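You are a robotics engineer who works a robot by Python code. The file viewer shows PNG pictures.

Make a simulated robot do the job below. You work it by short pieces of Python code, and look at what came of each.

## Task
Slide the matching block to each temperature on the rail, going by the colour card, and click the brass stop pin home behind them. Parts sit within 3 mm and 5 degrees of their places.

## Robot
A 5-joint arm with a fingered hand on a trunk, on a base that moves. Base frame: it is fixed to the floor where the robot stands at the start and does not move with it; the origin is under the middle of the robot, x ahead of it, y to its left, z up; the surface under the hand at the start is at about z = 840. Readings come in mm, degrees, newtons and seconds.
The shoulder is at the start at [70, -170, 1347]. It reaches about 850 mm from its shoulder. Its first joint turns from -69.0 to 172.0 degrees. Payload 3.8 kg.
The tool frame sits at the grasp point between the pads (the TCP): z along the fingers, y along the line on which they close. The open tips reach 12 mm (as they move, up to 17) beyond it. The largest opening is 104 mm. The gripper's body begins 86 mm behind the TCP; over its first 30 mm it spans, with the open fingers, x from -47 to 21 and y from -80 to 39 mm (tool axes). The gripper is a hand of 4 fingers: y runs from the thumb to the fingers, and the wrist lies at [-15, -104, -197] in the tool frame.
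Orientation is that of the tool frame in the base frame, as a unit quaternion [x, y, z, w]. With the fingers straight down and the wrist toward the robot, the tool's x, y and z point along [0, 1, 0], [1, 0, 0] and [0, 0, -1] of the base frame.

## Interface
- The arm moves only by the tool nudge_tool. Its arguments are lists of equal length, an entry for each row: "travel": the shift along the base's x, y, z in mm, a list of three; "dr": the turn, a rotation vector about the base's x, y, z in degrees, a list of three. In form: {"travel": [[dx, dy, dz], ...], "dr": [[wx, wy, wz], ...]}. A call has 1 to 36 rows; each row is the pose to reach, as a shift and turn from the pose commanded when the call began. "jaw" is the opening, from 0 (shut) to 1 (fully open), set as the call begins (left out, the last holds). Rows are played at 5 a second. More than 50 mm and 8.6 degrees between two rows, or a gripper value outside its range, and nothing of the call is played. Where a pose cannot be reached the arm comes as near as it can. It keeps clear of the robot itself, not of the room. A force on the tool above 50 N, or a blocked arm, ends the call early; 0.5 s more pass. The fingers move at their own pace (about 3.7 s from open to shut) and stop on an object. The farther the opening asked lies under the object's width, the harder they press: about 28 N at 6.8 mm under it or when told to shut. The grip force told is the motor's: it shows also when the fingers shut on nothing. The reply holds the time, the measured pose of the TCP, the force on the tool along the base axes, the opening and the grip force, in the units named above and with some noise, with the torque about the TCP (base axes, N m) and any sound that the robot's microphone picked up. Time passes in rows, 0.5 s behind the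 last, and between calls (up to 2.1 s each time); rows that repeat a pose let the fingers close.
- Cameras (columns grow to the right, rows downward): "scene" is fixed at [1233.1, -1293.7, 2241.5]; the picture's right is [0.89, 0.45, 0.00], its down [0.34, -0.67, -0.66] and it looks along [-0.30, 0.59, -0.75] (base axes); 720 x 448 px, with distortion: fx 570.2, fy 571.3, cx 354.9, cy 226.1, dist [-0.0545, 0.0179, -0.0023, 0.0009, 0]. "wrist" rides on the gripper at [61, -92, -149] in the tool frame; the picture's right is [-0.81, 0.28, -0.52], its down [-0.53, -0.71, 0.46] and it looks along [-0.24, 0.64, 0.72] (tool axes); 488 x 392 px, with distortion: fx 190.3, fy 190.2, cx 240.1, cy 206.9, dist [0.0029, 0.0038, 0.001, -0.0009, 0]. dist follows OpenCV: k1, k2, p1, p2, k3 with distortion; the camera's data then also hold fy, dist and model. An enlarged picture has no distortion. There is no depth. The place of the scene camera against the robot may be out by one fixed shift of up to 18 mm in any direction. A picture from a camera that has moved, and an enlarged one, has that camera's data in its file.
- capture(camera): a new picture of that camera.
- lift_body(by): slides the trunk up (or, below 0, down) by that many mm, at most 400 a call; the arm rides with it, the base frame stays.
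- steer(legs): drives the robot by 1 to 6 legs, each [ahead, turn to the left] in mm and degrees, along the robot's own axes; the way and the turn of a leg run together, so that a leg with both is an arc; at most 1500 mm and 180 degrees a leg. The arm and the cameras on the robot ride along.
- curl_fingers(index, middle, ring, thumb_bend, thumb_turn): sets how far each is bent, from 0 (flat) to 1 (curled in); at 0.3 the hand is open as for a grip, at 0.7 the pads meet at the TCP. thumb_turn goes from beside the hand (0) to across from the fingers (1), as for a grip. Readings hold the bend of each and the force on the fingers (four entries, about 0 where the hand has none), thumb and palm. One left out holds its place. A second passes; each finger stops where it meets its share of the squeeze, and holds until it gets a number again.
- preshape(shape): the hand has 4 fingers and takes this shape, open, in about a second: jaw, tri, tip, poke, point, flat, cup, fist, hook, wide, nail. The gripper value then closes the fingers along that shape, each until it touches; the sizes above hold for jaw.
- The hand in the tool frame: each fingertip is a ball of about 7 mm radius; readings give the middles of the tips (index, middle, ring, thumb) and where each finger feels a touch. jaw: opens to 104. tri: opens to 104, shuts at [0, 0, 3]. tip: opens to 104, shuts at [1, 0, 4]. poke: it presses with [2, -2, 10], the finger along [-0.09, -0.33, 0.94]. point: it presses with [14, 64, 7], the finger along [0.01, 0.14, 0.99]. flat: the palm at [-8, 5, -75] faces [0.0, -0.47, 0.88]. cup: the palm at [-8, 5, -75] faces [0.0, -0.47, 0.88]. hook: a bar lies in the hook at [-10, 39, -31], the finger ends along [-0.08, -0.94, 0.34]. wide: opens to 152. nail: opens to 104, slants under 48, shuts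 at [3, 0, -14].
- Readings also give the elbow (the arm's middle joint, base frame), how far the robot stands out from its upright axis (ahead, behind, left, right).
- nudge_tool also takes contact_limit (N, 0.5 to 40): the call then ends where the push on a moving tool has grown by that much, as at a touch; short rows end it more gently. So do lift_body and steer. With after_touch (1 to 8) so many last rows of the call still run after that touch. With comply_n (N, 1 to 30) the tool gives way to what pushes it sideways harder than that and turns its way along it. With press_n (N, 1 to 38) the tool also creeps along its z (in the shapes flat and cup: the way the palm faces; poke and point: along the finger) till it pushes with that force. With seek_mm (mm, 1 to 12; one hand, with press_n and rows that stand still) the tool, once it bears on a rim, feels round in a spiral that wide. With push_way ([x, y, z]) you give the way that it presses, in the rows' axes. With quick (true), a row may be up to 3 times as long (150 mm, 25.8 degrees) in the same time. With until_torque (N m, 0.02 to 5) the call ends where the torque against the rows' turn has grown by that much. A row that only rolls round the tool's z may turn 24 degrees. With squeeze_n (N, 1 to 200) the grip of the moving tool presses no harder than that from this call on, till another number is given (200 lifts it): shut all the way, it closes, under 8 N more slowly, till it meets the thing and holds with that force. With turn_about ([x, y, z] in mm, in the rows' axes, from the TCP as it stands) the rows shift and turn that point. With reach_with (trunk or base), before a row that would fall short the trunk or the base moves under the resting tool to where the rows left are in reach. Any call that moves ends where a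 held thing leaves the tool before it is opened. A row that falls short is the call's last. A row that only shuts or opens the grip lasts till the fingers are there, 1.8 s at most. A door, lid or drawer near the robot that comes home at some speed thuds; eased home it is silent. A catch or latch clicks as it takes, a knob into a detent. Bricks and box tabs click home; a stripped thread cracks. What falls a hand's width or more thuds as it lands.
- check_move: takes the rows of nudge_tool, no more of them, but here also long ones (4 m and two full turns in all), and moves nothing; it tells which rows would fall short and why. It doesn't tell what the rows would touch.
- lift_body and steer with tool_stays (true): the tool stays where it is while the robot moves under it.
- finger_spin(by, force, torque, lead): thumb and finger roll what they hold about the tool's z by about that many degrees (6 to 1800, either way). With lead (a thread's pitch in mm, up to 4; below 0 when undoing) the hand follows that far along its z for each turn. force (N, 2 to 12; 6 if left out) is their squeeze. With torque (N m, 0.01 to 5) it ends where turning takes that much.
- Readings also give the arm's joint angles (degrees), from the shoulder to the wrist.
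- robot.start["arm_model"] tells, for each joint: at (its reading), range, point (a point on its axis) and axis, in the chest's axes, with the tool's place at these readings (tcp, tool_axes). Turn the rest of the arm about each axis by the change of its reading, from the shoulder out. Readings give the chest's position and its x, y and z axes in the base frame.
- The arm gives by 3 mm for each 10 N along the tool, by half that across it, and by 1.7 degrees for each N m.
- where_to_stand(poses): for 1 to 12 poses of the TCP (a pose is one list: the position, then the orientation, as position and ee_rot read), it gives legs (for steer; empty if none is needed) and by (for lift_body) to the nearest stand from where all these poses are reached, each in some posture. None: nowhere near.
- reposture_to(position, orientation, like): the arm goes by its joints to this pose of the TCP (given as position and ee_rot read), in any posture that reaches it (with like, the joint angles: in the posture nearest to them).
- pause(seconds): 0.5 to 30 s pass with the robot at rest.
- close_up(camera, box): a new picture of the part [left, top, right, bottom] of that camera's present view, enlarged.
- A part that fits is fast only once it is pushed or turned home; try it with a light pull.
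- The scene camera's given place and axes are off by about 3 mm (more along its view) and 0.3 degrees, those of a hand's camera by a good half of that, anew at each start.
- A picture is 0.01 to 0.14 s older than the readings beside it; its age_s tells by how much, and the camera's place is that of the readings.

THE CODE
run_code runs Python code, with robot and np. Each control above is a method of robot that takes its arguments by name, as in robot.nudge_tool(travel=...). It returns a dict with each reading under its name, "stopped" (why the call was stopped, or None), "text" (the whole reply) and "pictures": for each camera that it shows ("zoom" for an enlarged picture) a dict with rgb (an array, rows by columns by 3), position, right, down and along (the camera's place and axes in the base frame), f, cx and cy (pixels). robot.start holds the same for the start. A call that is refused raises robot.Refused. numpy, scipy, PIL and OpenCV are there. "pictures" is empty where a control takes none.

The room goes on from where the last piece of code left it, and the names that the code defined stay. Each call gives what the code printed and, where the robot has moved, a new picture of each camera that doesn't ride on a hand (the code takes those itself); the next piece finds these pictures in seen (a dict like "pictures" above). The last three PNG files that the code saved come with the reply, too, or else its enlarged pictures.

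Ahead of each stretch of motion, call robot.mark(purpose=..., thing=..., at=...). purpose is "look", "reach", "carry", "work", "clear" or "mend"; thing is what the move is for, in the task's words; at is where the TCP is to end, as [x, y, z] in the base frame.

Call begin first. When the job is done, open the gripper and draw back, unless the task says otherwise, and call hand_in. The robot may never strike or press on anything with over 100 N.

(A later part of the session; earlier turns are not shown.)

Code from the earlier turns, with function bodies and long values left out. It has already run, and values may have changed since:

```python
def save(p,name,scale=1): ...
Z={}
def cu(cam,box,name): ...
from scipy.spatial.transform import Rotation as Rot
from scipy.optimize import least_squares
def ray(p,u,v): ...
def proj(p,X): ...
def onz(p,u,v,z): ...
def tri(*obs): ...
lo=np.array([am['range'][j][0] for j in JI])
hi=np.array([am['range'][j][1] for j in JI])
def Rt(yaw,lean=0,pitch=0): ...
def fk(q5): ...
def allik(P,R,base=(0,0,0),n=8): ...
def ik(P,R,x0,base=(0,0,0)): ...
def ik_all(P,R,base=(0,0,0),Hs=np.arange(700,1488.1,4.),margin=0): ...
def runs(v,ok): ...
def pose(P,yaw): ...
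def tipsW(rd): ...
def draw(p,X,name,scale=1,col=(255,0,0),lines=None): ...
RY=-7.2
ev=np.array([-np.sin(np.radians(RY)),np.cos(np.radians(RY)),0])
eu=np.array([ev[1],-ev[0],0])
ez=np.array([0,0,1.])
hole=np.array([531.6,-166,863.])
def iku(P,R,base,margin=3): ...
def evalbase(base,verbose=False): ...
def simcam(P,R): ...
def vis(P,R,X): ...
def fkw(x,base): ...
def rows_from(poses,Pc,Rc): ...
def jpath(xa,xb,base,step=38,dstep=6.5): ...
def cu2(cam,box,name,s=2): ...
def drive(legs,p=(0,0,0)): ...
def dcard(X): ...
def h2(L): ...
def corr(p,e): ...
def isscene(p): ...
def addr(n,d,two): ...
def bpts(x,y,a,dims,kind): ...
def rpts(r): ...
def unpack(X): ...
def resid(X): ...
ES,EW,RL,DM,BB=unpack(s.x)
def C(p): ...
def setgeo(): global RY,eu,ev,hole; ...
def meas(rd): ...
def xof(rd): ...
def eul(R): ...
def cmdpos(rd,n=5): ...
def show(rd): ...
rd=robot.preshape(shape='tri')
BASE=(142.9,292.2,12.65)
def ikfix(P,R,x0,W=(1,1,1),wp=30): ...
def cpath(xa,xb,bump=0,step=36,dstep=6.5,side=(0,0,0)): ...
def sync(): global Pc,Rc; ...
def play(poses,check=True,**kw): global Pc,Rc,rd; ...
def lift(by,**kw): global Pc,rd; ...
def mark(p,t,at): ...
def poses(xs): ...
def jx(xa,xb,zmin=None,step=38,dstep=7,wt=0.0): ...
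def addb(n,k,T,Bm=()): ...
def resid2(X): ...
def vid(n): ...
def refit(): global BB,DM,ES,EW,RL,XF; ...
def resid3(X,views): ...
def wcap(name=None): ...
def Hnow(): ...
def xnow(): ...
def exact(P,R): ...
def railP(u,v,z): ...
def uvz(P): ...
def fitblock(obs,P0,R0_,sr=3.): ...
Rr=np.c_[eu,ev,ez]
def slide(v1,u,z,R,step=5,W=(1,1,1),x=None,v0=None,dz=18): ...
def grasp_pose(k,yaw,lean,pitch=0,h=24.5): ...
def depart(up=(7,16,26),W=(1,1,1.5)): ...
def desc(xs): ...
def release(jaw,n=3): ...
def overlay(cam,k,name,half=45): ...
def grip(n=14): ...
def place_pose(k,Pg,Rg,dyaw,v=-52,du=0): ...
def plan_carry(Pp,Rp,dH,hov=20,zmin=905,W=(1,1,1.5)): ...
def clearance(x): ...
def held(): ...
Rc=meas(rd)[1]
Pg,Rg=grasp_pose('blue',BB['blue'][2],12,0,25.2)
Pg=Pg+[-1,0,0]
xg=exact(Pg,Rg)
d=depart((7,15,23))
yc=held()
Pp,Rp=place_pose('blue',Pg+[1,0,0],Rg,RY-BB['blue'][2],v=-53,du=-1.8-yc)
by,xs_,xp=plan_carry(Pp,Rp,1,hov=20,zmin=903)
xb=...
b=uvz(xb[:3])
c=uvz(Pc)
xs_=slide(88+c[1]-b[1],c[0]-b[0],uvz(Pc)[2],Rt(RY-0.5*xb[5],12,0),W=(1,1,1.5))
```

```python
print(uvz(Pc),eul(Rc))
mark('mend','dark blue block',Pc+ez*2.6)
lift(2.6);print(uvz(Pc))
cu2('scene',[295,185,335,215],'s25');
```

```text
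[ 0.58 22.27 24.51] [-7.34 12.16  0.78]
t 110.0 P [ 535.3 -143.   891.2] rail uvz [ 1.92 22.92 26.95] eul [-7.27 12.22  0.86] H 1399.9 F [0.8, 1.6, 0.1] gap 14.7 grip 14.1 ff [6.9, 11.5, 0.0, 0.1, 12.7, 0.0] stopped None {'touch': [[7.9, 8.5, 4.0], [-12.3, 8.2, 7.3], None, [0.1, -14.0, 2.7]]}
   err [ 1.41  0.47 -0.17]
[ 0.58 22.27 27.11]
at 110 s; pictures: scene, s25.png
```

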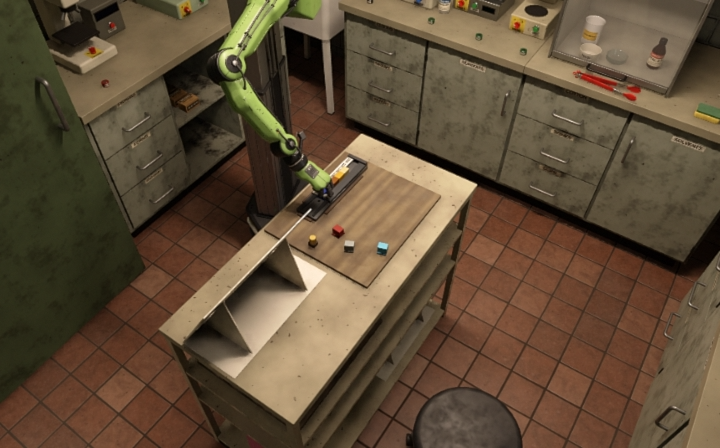

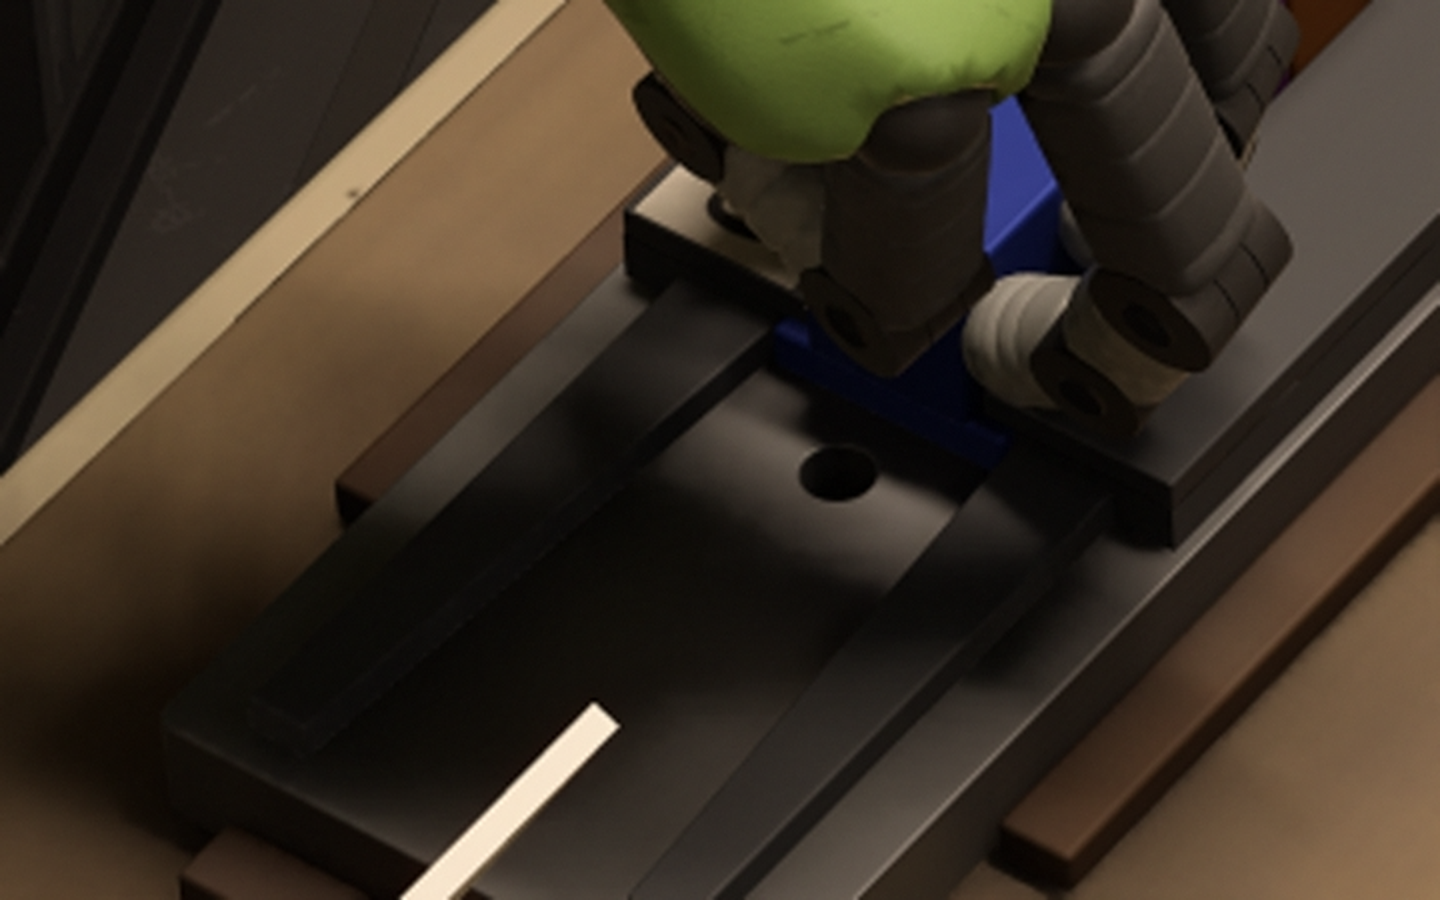

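```python
x=xnow();x[5]=Hnow();x1=ikfix(railP(-0.8,25,27.8),Rt(RY,8,0.8),x,(1,1,1.5));print(x1,eul(fkw(x1,BASE)[1]))
P1,R1=poses([x1])[0]
mark('mend','dark blue block',P1)
release(0.28,1)
play(poses([(x+x1)/2,x1]))
grip(12);yc=held();print(yc)
assert rd['finger forces'][1]<8
xs_=slide(88,-0.8,27.8,Rc,W=(1,1,1.5));desc(xs_[::3])
mark('work','dark blue block',poses(xs_)[-1][0])
play(poses(xs_),contact_limit=8)
wcap('w26')
cu2('scene',[305,148,380,210],'s26');
```

```text
[ -52.2    72.62   91.75   -7.39   93.44 1401.4 ] [-7.41  8.    1.31]
t 111.4 P [ 534.9 -144.3  891.4] rail uvz [ 1.69 21.58 27.15] eul [-7.37 12.22  1.04] H 1399.9 F [-0.2, -0.5, -0.5] gap 27.8 grip 0.0 ff [0.1, 0.1, 0.0, 0.1, 0.1, 0.1] stopped None {'mean force': [0.05, 0.47, 0.03]}
   err [ 1.01 -0.83  0.03] [0.1  0.24 0.03]
t 112.2 P [ 532.2 -141.1  890. ] rail uvz [-1.4  24.4  25.75] eul [-7.57  8.04  1.35] H 1401.7 F [0.1, -0.4, 0.0] gap 27.9 grip 0.0 ff [0.0, 0.0, 0.1, 0.0, 0.0, 0.0] stopped None {}
   err [-0.67 -0.52 -2.05] [ 0.04  0.03 -0.15]
t 113.5 P [ 532.5 -141.   889.9] rail uvz [-1.12 24.54 25.65] eul [-7.58  8.11  1.43] H 1401.7 F [0.4, 0.8, 0.1] gap 15.9 grip 12.0 ff [6.1, 4.8, 0.0, 0.1, 11.1, 0.0] stopped None {'mean force': [0.42, -0.2, 0.14], 'touch': [[9.5, 9.7, 4.8], [-8.6, 9.9, 3.8], None, [-0.3, -12.8, 3.0]]}
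   err [-0.37 -0.42 -2.15] [ 0.12  0.11 -0.15]
[[9.8, 13.8, 5.5], [-8.8, 15.0, 4.2], [-24.4, -7.2, -59.5], [0.1, -17.1, 3.5]]
-1.3500000000000005
[([-1.0, 30.0, 28.0], [-7.0, 8.0, 1.0], 187), ([-1.0, 44.0, 28.0], [-7.0, 8.0, 0.0], 201), ([-1.0, 59.0, 28.0], [-7.0, 8.0, -1.0], 216), ([-2.0, 73.0, 28.0], [-7.0, 8.0, -2.0], 230), ([-2.0, 88.0, 28.0], [-7.0, 8.0, -3.0], 244)]
t 116.5 P [539.1 -79.1 892.1] rail uvz [-2.56 86.77 27.85] eul [-7.56  8.2  -2.31] H 1400.3 F [0.0, -3.0, -0.3] gap 16.0 grip 12.1 ff [7.1, 5.2, 0.0, 0.0, 11.7, 0.1] stopped None {'touch': [[9.8, 9.9, 4.8], [-8.1, 10.0, 4.5], None, [-0.9, -12.5, 2.4]]}
   err [-0.66 -1.07  0.09] [-0.04  0.38 -0.11]
at 117 s; pictures: scene, w26.png, s26.png
```

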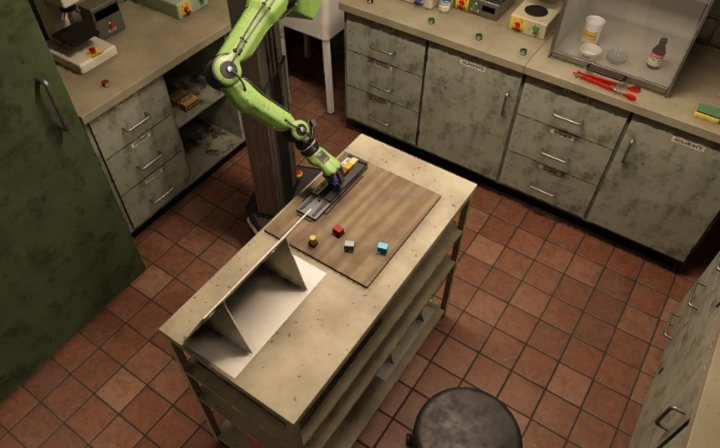

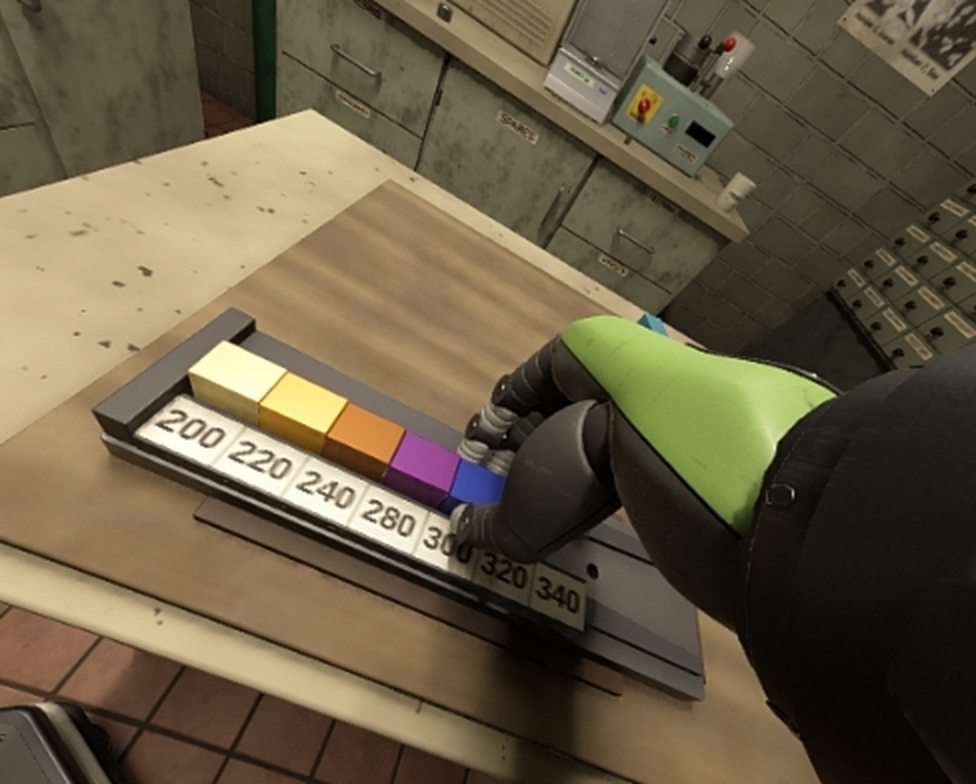

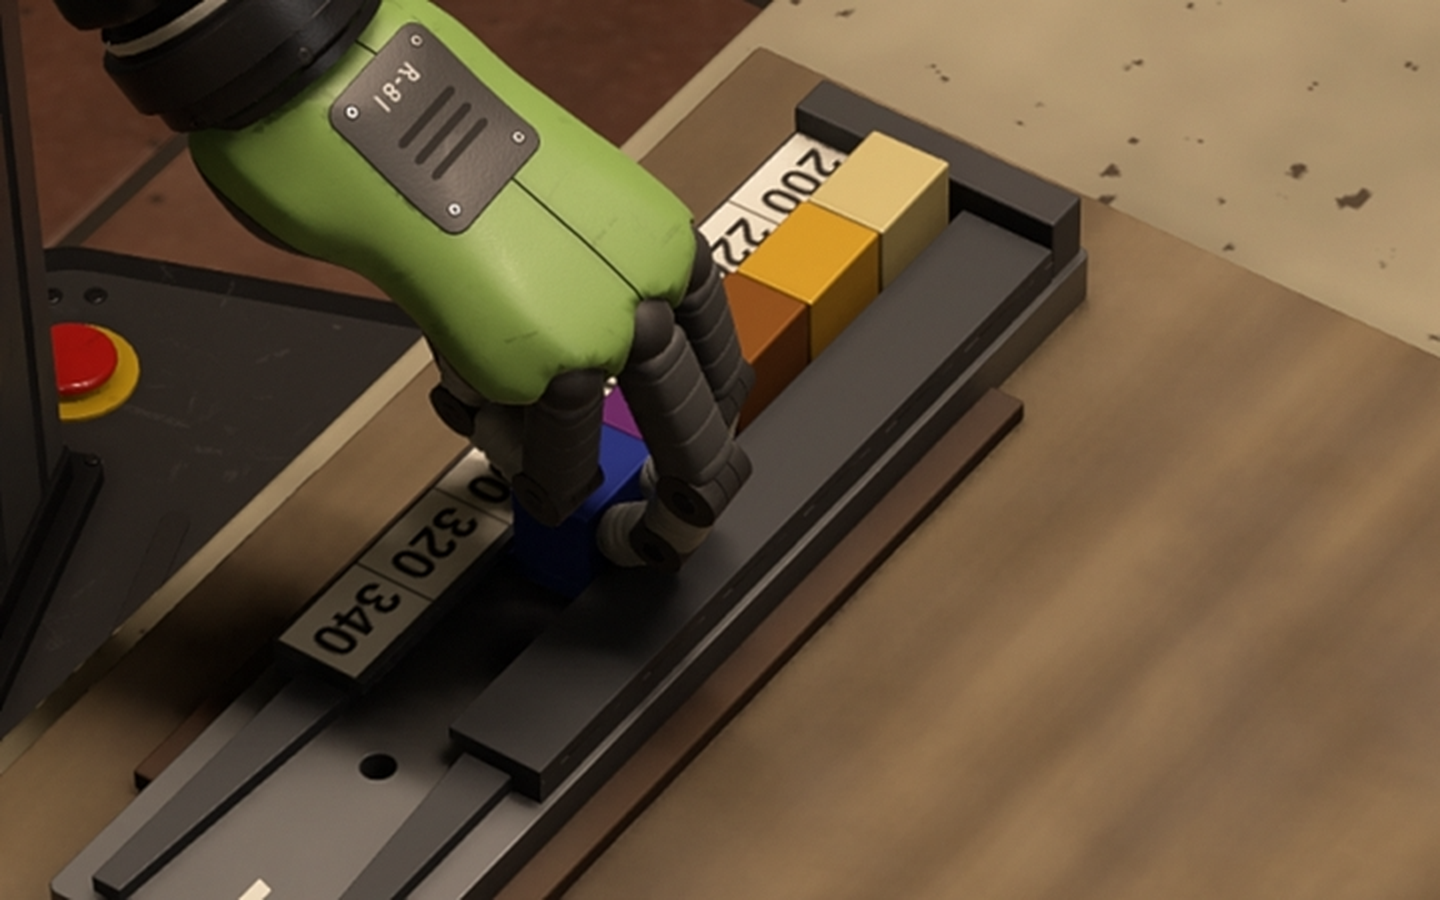

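```python
print('straw',uvz([onz(C(Z['s26']),*uv,hole[2]+27) for uv in h2([(874,130),(949,163),(879,234),(806,201)])]))
for k in('cyan','grey'):
    for a in(-10,-12,-15,-18):
        P_,R_=grasp_pose(k,BB[k][2]+90,a,0,25.5);x=iku(P_,R_,BASE,1);print(k,a,x,None if x is None else [round(clearance(x+np.r_[0,0,0,0,0,h])) for h in(0,40,80,120,160)])
def ikpt(Pt,tool,R,x0,W):
    H=x0[5];W=np.array(W,float)
    def res(q):
        p,r,_=fkw(np.r_[q,H],BASE);return np.r_[30*(p+r@tool-Pt),W*Rot.from_matrix(R.T@r).as_rotvec(degrees=True),0.05*(q-x0[:5])]
    return np.r_[least_squares(res,np.clip(x0[:5],lo+1.01,hi-1.01),bounds=(lo+1,hi-1)).x,H]
TH=np.array([0,-38.5,3.5]);FI=np.array([[9,38,4.5],[-9,38,4.5],[10,51,-8],[-10,51,-8]])
def thumbpush(x,vend,step=5,zt=21.5,yawd=-20,pt=-17,ln=-12,ramp=45):
    P,R,_=fkw(x,BASE);a=uvz(P+R@TH);n=int(np.ceil((vend-a[1])/step));out=[];e0=eul(R)
    for v in np.linspace(a[1],vend,n+1)[1:]:
        s=min(1,(v-a[1])/ramp);s=.5*s+.5*(3*s*s-2*s**3)
        x=ikpt(railP(a[0]*(1-s),v,a[2]+(zt-a[2])*s),TH,Rt(e0[0]+yawd*s,e0[1]+(ln-e0[1])*s,e0[2]+(pt-e0[2])*s),x,(2,1,.6));out.append(x)
    return out
x=exact(railP(-1,-52,25.5),Rt(RY+90,-15));print(x)
for x in thumbpush(x,36)[::2]:
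    P,R,_=fkw(x,BASE);print(x.round(),eul(R).round(),uvz(P+R@TH).round(),uvz(P+FI@R.T).round().tolist(),round(clearance(x)))
```

```text
straw [[-11.23 218.83  27.  ]
 [ 10.31 219.25  27.  ]
 [ 10.54 189.02  27.  ]
 [-10.42 188.75  27.  ]]
cyan -10 [-59.77 128.93   5.49  73.37 124.33 899.26] [105, 103, 111, 128, 147]
cyan -12 [ -58.66  120.51   46.61   31.48  114.68 1109.55] [111, 109, 116, 133, 150]
cyan -15 [ -59.8   120.46   50.29   25.03  113.06 1129.94] [120, 117, 124, 140, 154]
cyan -18 [ -60.96  120.62   53.39   19.13  111.69 1146.36] [129, 126, 132, 147, 158]
grey -10 [ -52.97  104.32   52.9    33.25   92.79 1183.55] [37, 46, 50, 56, 69]
grey -12 [ -52.98  103.8    55.16   29.39   91.07 1192.82] [44, 52, 55, 60, 72]
grey -15 [ -52.89  103.06   58.33   23.85   88.52 1204.36] [54, 60, 62, 65, 77]
grey -18 [ -52.65  102.33   61.31   18.53   85.96 1213.5 ] [63, 68, 69, 71, 81]
[ -62.81   89.56   62.63   57.01   21.92 1323.8 ]
[ -62.   89.   63.   57.   23. 1324.] [ 81. -15.  -1.] [ -0. -86.  22.] [[-7.0, -9.0, 20.0], [10.0, -9.0, 25.0], [-11.0, 4.0, 32.0], [8.0, 3.0, 38.0]] 107
[ -59.   87.   63.   58.   26. 1324.] [ 76. -15.  -5.] [ -0. -76.  22.] [[-2.0, 1.0, 25.0], [15.0, -1.0, 29.0], [-5.0, 13.0, 38.0], [14.0, 11.0, 43.0]] 110
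[ -56.   84.   63.   59.   30. 1324.] [ 71. -14.  -9.] [ -0. -66.  22.] [[4.0, 10.0, 31.0], [21.0, 7.0, 35.0], [2.0, 22.0, 44.0], [21.0, 18.0, 49.0]] 111
[ -53.   81.   63.   60.   33. 1324.] [ 66. -13. -14.] [ -0. -56.  22.] [[9.0, 19.0, 36.0], [26.0, 14.0, 40.0], [8.0, 29.0, 51.0], [26.0, 24.0, 55.0]] 113
[ -51.   79.   63.   61.   35. 1324.] [ 63. -12. -17.] [ -0. -47.  22.] [[12.0, 27.0, 40.0], [28.0, 21.0, 44.0], [11.0, 37.0, 55.0], [29.0, 30.0, 60.0]] 115
[ -51.   80.   65.   60.   35. 1324.] [ 64. -11. -17.] [  0. -37.  21.] [[11.0, 37.0, 41.0], [28.0, 31.0, 44.0], [10.0, 46.0, 56.0], [29.0, 40.0, 60.0]] 116
[ -52.   81.   66.   59.   36. 1324.] [ 65. -10. -17.] [  0. -27.  21.] [[10.0, 47.0, 41.0], [27.0, 41.0, 44.0], [9.0, 56.0, 56.0], [28.0, 50.0, 60.0]] 117
[ -52.   82.   68.   58.   36. 1324.] [ 66. -10. -17.] [  0. -18.  21.] [[9.0, 57.0, 41.0], [26.0, 51.0, 44.0], [8.0, 66.0, 56.0], [27.0, 60.0, 60.0]] 118
[ -53.   82.   70.   57.   36. 1324.] [ 67.  -9. -17.] [ 0. -8. 21.] [[8.0, 66.0, 41.0], [25.0, 62.0, 44.0], [7.0, 76.0, 56.0], [26.0, 70.0, 60.0]] 120
[ -53.   83.   72.   56.   37. 1324.] [ 68.  -9. -17.] [ 0.  2. 21.] [[7.0, 76.0, 41.0], [24.0, 71.0, 44.0], [6.0, 85.0, 57.0], [25.0, 80.0, 60.0]] 123
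[ -53.   83.   73.   55.   37. 1324.] [ 68.  -8. -17.] [ 0. 12. 21.] [[7.0, 86.0, 41.0], [24.0, 81.0, 44.0], [6.0, 95.0, 57.0], [25.0, 90.0, 60.0]] 127
[ -53.   84.   75.   54.   37. 1324.] [ 69.  -8. -17.] [ 0. 21. 21.] [[6.0, 96.0, 41.0], [23.0, 91.0, 44.0], [5.0, 105.0, 57.0], [24.0, 100.0, 60.0]] 131
[ -53.   85.   77.   52.   38. 1324.] [ 69.  -7. -17.] [ 0. 31. 21.] [[6.0, 105.0, 41.0], [23.0, 101.0, 44.0], [5.0, 115.0, 57.0], [24.0, 110.0, 59.0]] 136
at 117 s; pictures: none, as the robot has not moved
```

```python
addb('w21a','blue',[(429,295),(587,361),(539,489),(376,421)])
addb('w13a','brown',[(436,285),(608,368),(548,506),(370,423)])
addb('w9a','gold',[(491,277),(594,347),(509,518),(394,448)])
addb('w17a','purple',[(440,298),(594,393),(388,419)])
addr('w11a',dict(hole=(497.5,263),lni=(509,172),lno=(423,91),fno=(258,457)),1)
addr('w23a',dict(hole=(222,316.5),lfo=(264,109),tn=(120,362),tf=(215,207)),1)
old=hole.copy();refit();print('hole shift',hole-old)
```

```text
blue direct [761.36 -75.72 877.56] fit [760.47 -77.85   8.44]
brown direct [668.32  46.69 877.56] fit [668.65  45.59  77.61]
gold direct [ 688.53 -195.89  877.56] fit [ 687.46 -195.33  -84.51]
purple direct [ 525.52 -306.55  877.56] fit [ 521.36 -308.88  -26.  ]
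rms mm 0.28781423750302626 max 1.612287081616487
[-4.23 -5.72  9.18  0.02  0.14 -0.1 ] [-0.96 -0.53 -1.42 -0.24 -0.24  0.2 ]
[ 529.55 -164.6   865.85   -7.41   11.02   10.43   12.19   37.57  -67.55   22.08   29.82    4.65   16.69  222.07  234.25   18.83   37.52]
[ 21.28  29.41 879.27  31.57 852.55]
{'straw': array([ 644.92, -325.  ,   -6.07]), 'gold': array([ 686.64, -194.53,  -84.52]), 'red': array([ 648.77, -253.23,   77.72]), 'grey': array([ 708.54, -291.38,  -70.43]), 'purple': array([ 520.43, -308.13,  -26.12]), 'brown': array([667.79,  46.44,  77.62]), 'blue': array([759.68, -76.98,   8.55]), 'cyan': array([ 804.38, -252.53,  -78.49])}
[3.2  2.41 2.7  0.07 0.1  0.06 0.39 0.38 0.72 0.07 0.07 0.07 0.38 0.34 0.8  0.07] [0.47 0.4  0.27]
[(np.float64(320.6), np.float64(-182.3), np.float64(1177.5)), (np.float64(344.6), np.float64(-305.4), np.float64(1137.7)), (np.float64(413.5), np.float64(-291.5), np.float64(1038.5)), (np.float64(438.5), np.float64(-176.9), np.float64(1065.8)), (np.float64(456.6), np.float64(-143.7), np.float64(1068.0)), (np.float64(469.8), np.float64(-210.0), np.float64(1055.0)), (np.float64(545.1), np.float64(68.7), np.float64(1138.5)), (np.float64(571.7), np.float64(-250.9), np.float64(1132.6)), (np.float64(572.9), np.float64(-252.0), np.float64(1054.4)), (np.float64(588.9), np.float64(-105.7), np.float64(1119.8)), (np.float64(601.2), np.float64(-33.5), np.float64(1210.4)), (np.float64(665.4), np.float64(-62.5), np.float64(1269.0))] [[ 0.07 -0.33  0.18 -0.09  0.09  0.06]
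 [ 0.58 -0.45 -0.59  0.03  0.02  0.04]
 [-0.06  0.04  0.1  -0.03  0.01  0.02]
 [ 0.71  0.23  0.17 -0.04  0.12 -0.01]
 [ 0.06 -0.    0.01  0.02 -0.03  0.01]
 [-0.16 -0.54  0.02  0.09 -0.02  0.  ]
 [-0.25  0.05 -0.19  0.   -0.06 -0.  ]
 [-0.19  0.46  0.81  0.   -0.07 -0.01]
 [-0.71 -0.17 -0.39  0.04 -0.17  0.  ]
 [-0.28  0.1  -0.14 -0.02 -0.06  0.01]
 [ 0.07 -0.27  0.07  0.06  0.02  0.01]
 [ 0.25  0.33 -0.08 -0.09  0.06 -0.04]]
[(('blocks', 'gold', (640, 114), 't'), np.float64(4.6)), (('blocks', 'red', (510, 161), 't'), np.float64(-3.6)), (('w3a', 'straw', (159.25, 219.25), 'b'), np.float64(-3.5)), (('w6a', 'purple', (415.75, 334.75), 'b'), np.float64(-4.3))]
hole shift [-0.89  0.88  1.59]
at 117 s; pictures: none, as the robot has not moved
```

```python
ZB=DM[4];Rr=np.c_[eu,ev,ez]
Pg,Rg=grasp_pose('cyan',BB['cyan'][2]+90,-15,0,23.2);BIAS=np.array([-0.8,0.3,0]);xg=exact(Pg+BIAS,Rg);print(xg,clearance(xg),xnow(),Hnow())
d=depart((7,15,22));xs_=d+jx(d[-1],xg,zmin=912);desc(xs_)
mark('clear','dark blue block',Pc+ez*22)
release(0.41,1)
mark('reach','light blue block',Pg)
play(poses(xs_));print(rd['fingertips'])
lift(Pg[2]+24-Pc[2])
overlay('wrist','cyan','w27a',55)
cu2('scene',[350,205,410,262],'s27');
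```

```text
[ -59.74  120.23   51.12   24.24  112.83 1132.92] 120.0774764313174 [ -46.85   64.06  101.7   -19.01   84.53 1401.4 ] 1401.4
[([-1.0, 87.0, 33.0], [-7.0, 8.0, -2.0], 245), ([-1.0, 87.0, 41.0], [-8.0, 8.0, -0.0], 246), ([-1.0, 87.0, 48.0], [-8.0, 7.0, 1.0], 247), ([12.0, 79.0, 53.0], [-6.0, 6.0, 1.0], 239), ([29.0, 67.0, 60.0], [-5.0, 5.0, 0.0], 228), ([49.0, 54.0, 69.0], [-3.0, 4.0, -0.0], 216), ([72.0, 39.0, 82.0], [-1.0, 2.0, -0.0], 201), ([96.0, 24.0, 97.0], [1.0, 1.0, -1.0], 183), ([122.0, 8.0, 115.0], [3.0, -1.0, -1.0], 167), ([148.0, -7.0, 135.0], [5.0, -3.0, -1.0], 152), ([174.0, -20.0, 158.0], [6.0, -5.0, -1.0], 142), ([198.0, -31.0, 181.0], [7.0, -7.0, -1.0], 142), ([221.0, -39.0, 205.0], [9.0, -9.0, -1.0], 149), ([241.0, -45.0, 227.0], [10.0, -11.0, -0.0], 162), ([258.0, -49.0, 248.0], [10.0, -13.0, -0.0], 168), ([272.0, -50.0, 265.0], [11.0, -14.0, -0.0], 176), ([283.0, -51.0, 278.0], [12.0, -15.0, -0.0], 185)]
t 117.9 P [540.3 -78.9 891.1] rail uvz [-0.4  86.37 25.25] eul [-7.55  8.29 -2.38] H 1401.4 F [-0.9, 0.7, -0.2] gap 41.4 grip 0.0 ff [0.0, 0.1, 0.1, 0.1, 0.0, 0.0] stopped None {'mean force': [0.29, -1.11, -0.55]}
   err [ 0.54 -0.87 -0.91] [ 0.04  0.29 -0.11]
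t 122.1 P [ 804.2 -252.  1144. ] rail uvz [283.63 -51.23 278.15] eul [ 11.59 -14.83   0.36] H 1401.1 F [-0.1, -0.7, -0.3] gap 42.3 grip 0.0 ff [0.0, 0.0, 0.0, 0.0, 0.1, 0.1] stopped None {}
   err [ 0.8  -0.66 -0.23] [ 0.1   0.38 -0.01]
[[8.7, 28.8, 4.6], [-8.1, 27.9, 3.2], [-24.8, -6.4, -55.6], [0.2, -29.7, 3.9]]
t 125.4 P [ 804.4 -251.7  900.2] rail uvz [283.79 -50.91  34.35] eul [ 11.58 -14.92   0.29] H 1155.8 F [0.0, 1.3, 0.6] gap 42.3 grip 0.0 ff [0.0, 0.0, 0.0, 0.1, 0.0, 0.1] stopped None {}
   err [ 1.   -0.36  0.45]
at 125 s; pictures: scene, w27a.png, s27.png
```

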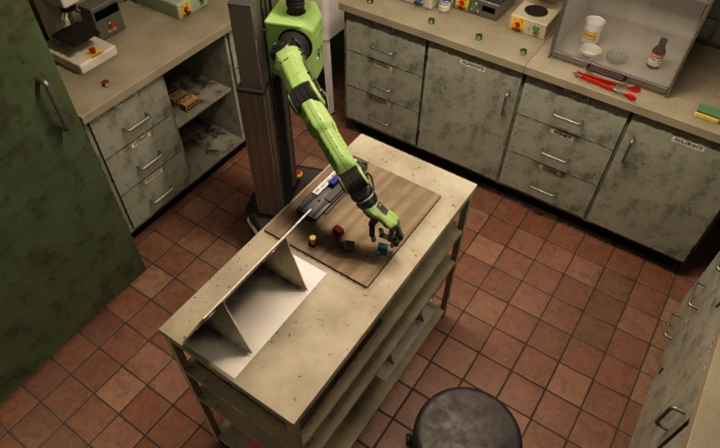

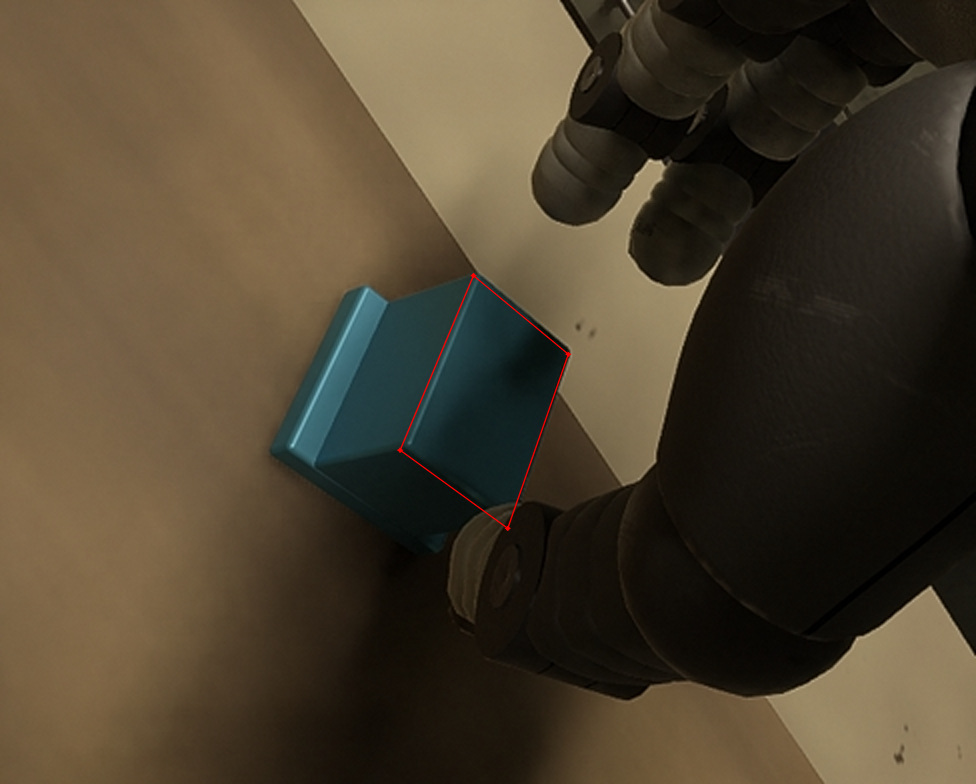

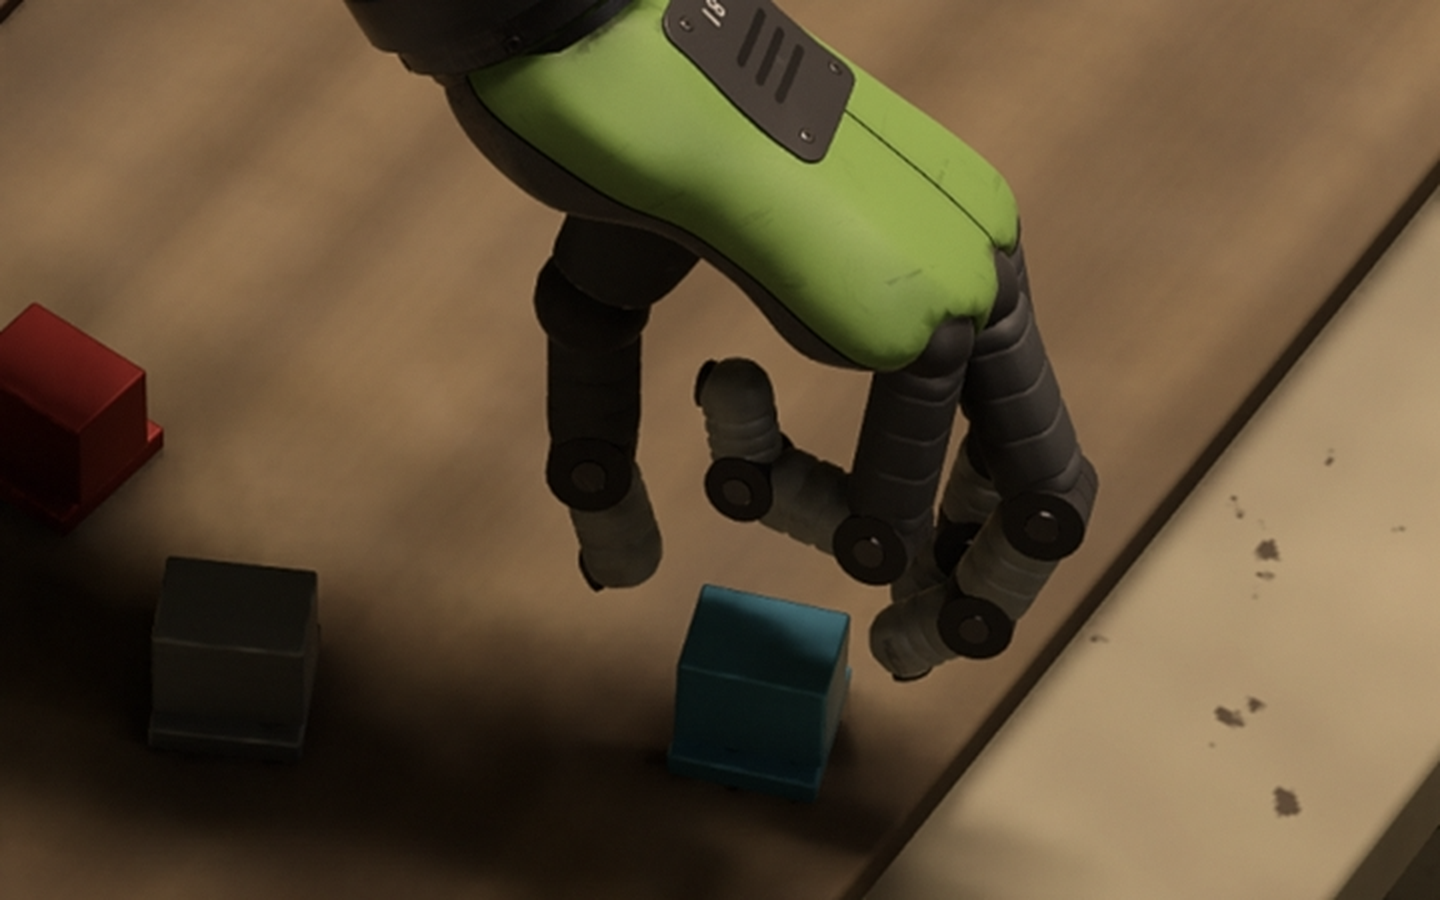

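```python
lift(Pg[2]-Pc[2])
assert not rd['stopped']
grip(12);yc=held();print(yc)
cu2('wrist',[180,190,300,300],'w28a')
Pp,Rp=place_pose('cyan',Pg,Rg,RY-BB['cyan'][2],v=-51-yc,du=-0.5)
by,xs_,xp=plan_carry(Pp,Rp,2,hov=20,zmin=903)
assert by>35 and min(clearance(x) for x in xs_)>25
mark('carry','light blue block',Pp)
lift(by);held();play(poses(xs_));print(rd['fingertips'])
cu2('wrist',[150,170,300,300],'w29a')
cu2('scene',[280,170,350,230],'s29');
```

```text
t 126.3 P [ 803.7 -251.4  877.3] rail uvz [283.06 -50.7   11.45] eul [ 11.59 -14.83   0.36] H 1131.6 F [0.4, 0.2, 0.2] gap 42.3 grip 0.1 ff [0.1, 0.0, 0.1, 0.1, 0.0, 0.0] stopped None {}
   err [ 0.3  -0.06  1.55]
t 128.5 P [ 804.1 -252.3  876.3] rail uvz [283.57 -51.54  10.45] eul [ 11.59 -14.83   0.36] H 1131.7 F [0.4, 0.7, 0.3] gap 25.4 grip 12.0 ff [6.8, 4.7, 0.1, 0.0, 11.5, 0.0] stopped None {'mean force': [0.24, -0.1, -0.05], 'touch': [[8.8, 13.6, 3.6], [-8.4, 13.7, 3.1], None, [0.2, -15.9, 2.9]]}
   err [ 0.7  -0.96  0.55] [ 0.1   0.38 -0.01]
[[8.3, 18.7, 3.7], [-7.9, 18.9, 2.8], [-25.3, -5.4, -64.1], [0.3, -20.8, 3.0]]
-1.0000000000000018
exact [ -62.88   89.43   63.36   56.28   21.77 1325.5 ]
[ -62.92   89.33   63.77   55.42   21.57 1327.5 ] [ 82.55 -15.21   0.42] 109.57261813701535
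lift 214.57268538144262
[([272.0, -54.0, 219.0], [14.0, -15.0, 1.0], 165), ([258.0, -58.0, 210.0], [18.0, -15.0, 2.0], 152), ([241.0, -62.0, 199.0], [23.0, -14.0, 3.0], 138), ([222.0, -64.0, 186.0], [29.0, -14.0, 4.0], 123), ([202.0, -65.0, 170.0], [35.0, -14.0, 5.0], 108), ([179.0, -65.0, 153.0], [41.0, -13.0, 5.0], 97), ([156.0, -64.0, 135.0], [48.0, -13.0, 5.0], 90), ([131.0, -61.0, 117.0], [55.0, -13.0, 5.0], 89), ([106.0, -59.0, 100.0], [61.0, -13.0, 4.0], 91), ([81.0, -56.0, 84.0], [67.0, -13.0, 4.0], 95), ([57.0, -54.0, 70.0], [72.0, -13.0, 3.0], 100), ([34.0, -52.0, 59.0], [76.0, -14.0, 2.0], 105), ([14.0, -51.0, 50.0], [80.0, -15.0, 1.0], 111), ([-1.0, -50.0, 43.0], [83.0, -15.0, 0.0], 117)]
t 131.3 P [ 803.4 -251.7 1090.5] rail uvz [282.8  -51.04 224.65] eul [ 11.59 -14.83   0.36] H 1347.6 F [0.1, 1.1, -1.0] gap 25.1 grip 12.9 ff [6.8, 4.8, 0.0, 0.0, 11.5, 0.0] stopped None {'touch': [[9.3, 14.0, 3.8], [-8.0, 13.8, 3.0], None, [0.2, -15.8, 3.2]]}
   err [ 0.   -0.36  0.18]
t 134.4 P [ 523.  -214.5  908.2] rail uvz [ -0.06 -50.33  42.35] eul [ 82.67 -15.01   0.54] H 1347.2 F [-0.9, 0.5, -1.0] gap 25.1 grip 12.3 ff [6.7, 4.9, 0.0, 0.0, 11.4, 0.0] stopped None {'touch': [[7.6, 14.5, 3.8], [-8.3, 13.7, 3.0], None, [0.4, -16.1, 3.0]]}
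   err [ 1.3  -0.5  -0.85] [-0.09  0.21  0.08]
[[8.3, 18.7, 3.7], [-7.9, 18.9, 2.8], [-24.8, -3.8, -65.5], [0.3, -20.8, 3.0]]
at 134 s; pictures: scene, w28a.png, w29a.png, s29.png
```

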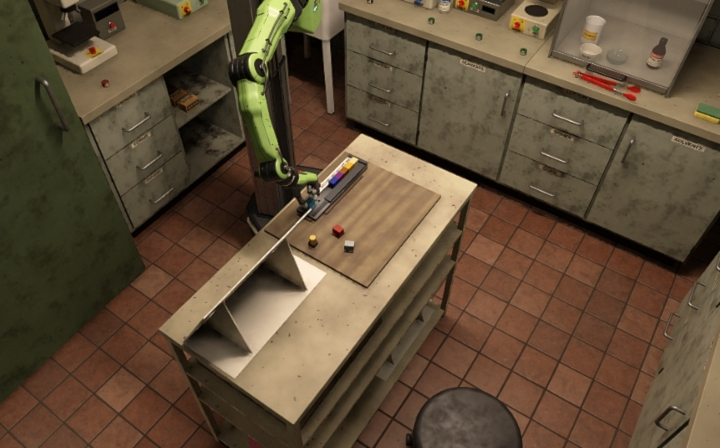

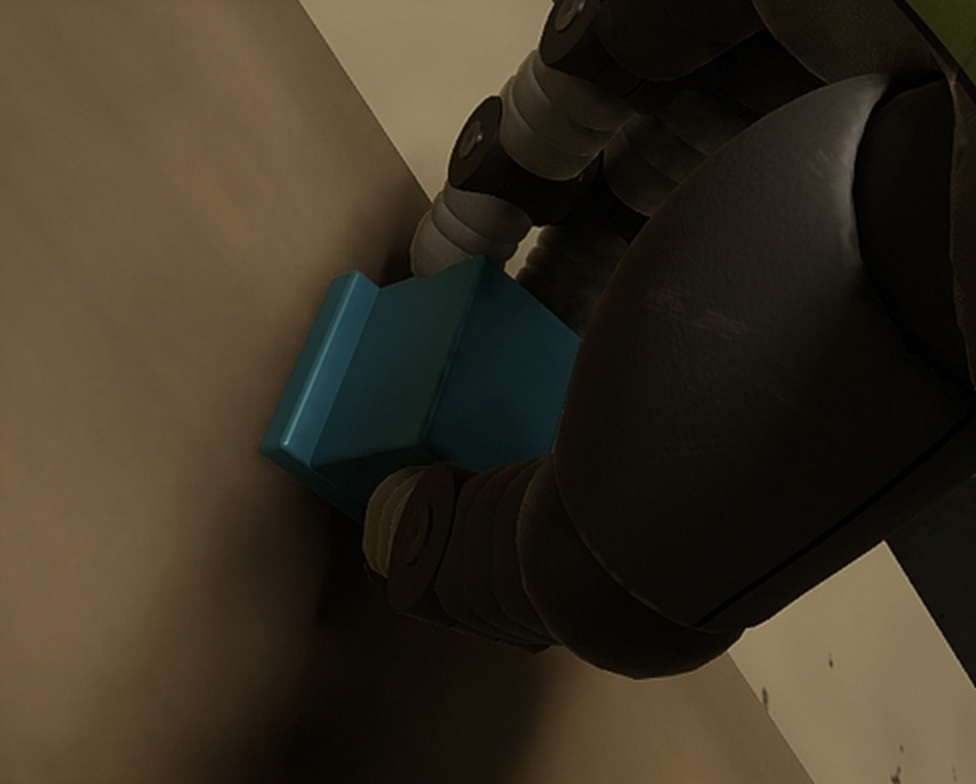

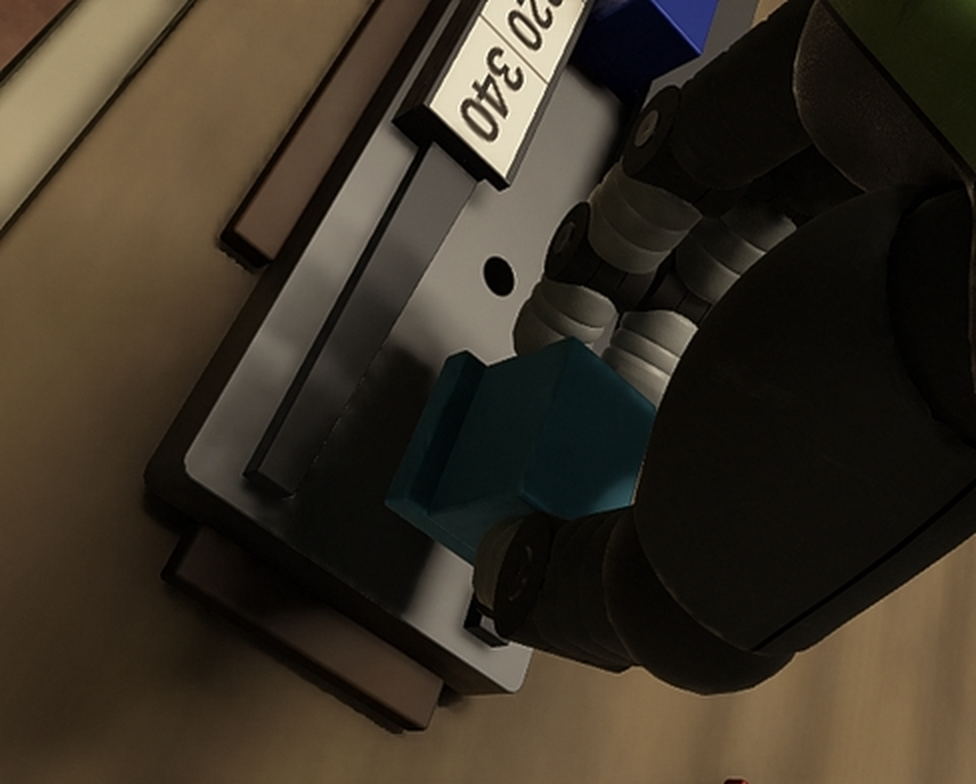

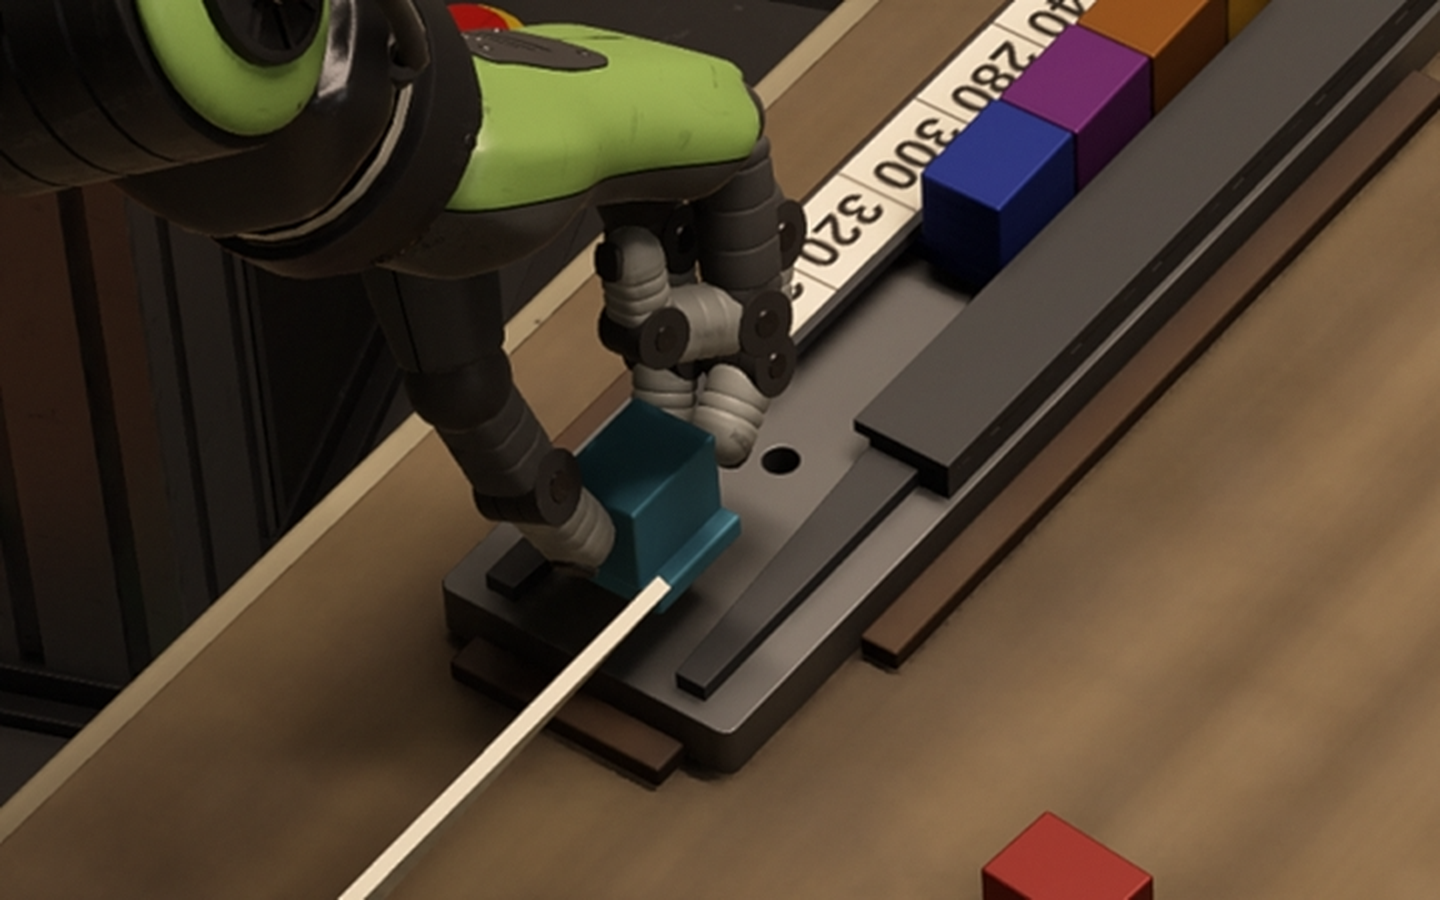

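```python
print('hole direct',uvz(onz(C(Z['w29a']),*h2([(498.5,276)])[0],hole[2])),uvz(onz(C(Z['s29']),*h2([(781,460.5)])[0],hole[2])))
xb=fitblock([('w29a',(-10.7,14.7,26.8),(574,336)),('w29a',(-10.7,-14.7,26.8),(521,494)),('w29a',(-15.7,-14.7,.3),(385,501)),('w29a',(-15.7,14.7,4.7),(467,351)),('s29',(-10.7,14.7,26.8),(637,398)),('s29',(10.7,14.7,26.8),(714,437)),('s29',(10.7,-14.7,26.8),(634,514)),('s29',(15.7,14.7,4.7),(740,517)),('s29',(15.7,14.7,.3),(740,533))],railP(0,-51,19.5),Rr);b=uvz(xb[:3]);c=uvz(Pc);print(c)
assert abs(b[0])<3.0 and abs(b[2]-19.5)<2 and abs(xb[5])<5
lift(-min(b[2]+.3,20),contact_limit=8)
assert not rd['stopped']
release(0.6,1);print(rd['fingertips'])
TH=np.array(rd['fingertips'][3])
xs_=thumbpush(xnow(),37.5,zt=18.5,pt=-19)
for x in xs_[::3]:
    P,R,_=fkw(x,BASE);print(x.round(),eul(R).round(),uvz(P+R@TH).round(),uvz(P+FI@R.T).round().tolist(),round(clearance(x)))
cu2('scene',[280,170,350,230],'s30');
```

```text
hole direct [-0.82 -0.83  0.  ] [-0.03  0.9  -0.  ]
block bottom uvz [  1.91 -51.17  18.94] rot uvz [-0.54 -1.15  0.64] res 2.5
[ -1.41 -50.    43.2 ]
t 136.1 P [ 522.2 -214.3  889.4] rail uvz [ -0.87 -50.23  23.55] eul [ 82.55 -14.9    0.53] H 1327.9 F [0.0, 0.3, -0.7] gap 24.6 grip 11.9 ff [6.1, 4.6, 0.0, 0.1, 10.8, 0.0] stopped None {'touch': [[9.1, 15.6, 3.9], [-8.6, 14.1, 4.1], None, [0.1, -16.2, 2.9]]}
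   err [ 0.5  -0.3  -0.41]
t 137.5 P [ 522.1 -214.5  889.3] rail uvz [ -0.95 -50.44  23.45] eul [ 82.56 -14.9    0.65] H 1328.0 F [-0.3, -0.9, -0.3] gap 63.8 grip 0.0 ff [0.0, 0.1, 0.0, 0.0, 0.0, 0.1] stopped None {'mean force': [0.06, -0.03, -0.48]}
   err [ 0.4  -0.5  -0.51] [-0.18  0.33 -0.05]
[[8.5, 39.6, 4.7], [-9.0, 37.8, 3.7], [-25.2, -7.2, -55.8], [0.3, -39.4, 3.5]]
[ -62.   89.   64.   56.   23. 1328.] [ 81. -15.  -1.] [ -1. -85.  21.] [[-7.0, -7.0, 19.0], [10.0, -7.0, 23.0], [-11.0, 6.0, 31.0], [8.0, 5.0, 36.0]] 111
[ -57.   84.   64.   57.   27. 1328.] [ 72. -15.  -8.] [ -1. -70.  20.] [[2.0, 8.0, 27.0], [19.0, 5.0, 31.0], [-0.0, 20.0, 40.0], [19.0, 16.0, 45.0]] 114
[ -51.   79.   63.   60.   32. 1328.] [ 64. -14. -15.] [ -0. -55.  19.] [[11.0, 20.0, 36.0], [28.0, 14.0, 40.0], [10.0, 30.0, 51.0], [28.0, 24.0, 56.0]] 116
[ -49.   77.   63.   61.   35. 1328.] [ 61. -13. -19.] [ -0. -41.  19.] [[14.0, 33.0, 40.0], [30.0, 26.0, 44.0], [13.0, 42.0, 56.0], [31.0, 35.0, 60.0]] 120
[ -50.   78.   66.   59.   35. 1328.] [ 63. -12. -19.] [  0. -26.  18.] [[12.0, 48.0, 40.0], [29.0, 42.0, 44.0], [11.0, 57.0, 56.0], [29.0, 50.0, 60.0]] 122
[ -51.   79.   69.   57.   35. 1328.] [ 64. -11. -19.] [  0. -11.  18.] [[10.0, 63.0, 40.0], [27.0, 57.0, 44.0], [9.0, 72.0, 56.0], [28.0, 66.0, 60.0]] 124
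[ -51.   80.   72.   56.   35. 1328.] [ 66. -10. -19.] [ 0.  3. 18.] [[9.0, 77.0, 41.0], [26.0, 72.0, 44.0], [8.0, 87.0, 56.0], [27.0, 81.0, 60.0]] 128
[ -52.   81.   75.   54.   36. 1328.] [ 67. -10. -19.] [ 0. 18. 18.] [[8.0, 92.0, 41.0], [25.0, 87.0, 44.0], [7.0, 101.0, 56.0], [26.0, 96.0, 60.0]] 134
[ -52.   82.   77.   52.   36. 1328.] [ 67.  -9. -19.] [ 0. 33. 18.] [[7.0, 107.0, 41.0], [25.0, 102.0, 44.0], [6.0, 116.0, 56.0], [25.0, 111.0, 60.0]] 141
at 138 s; pictures: scene, s30.png
```

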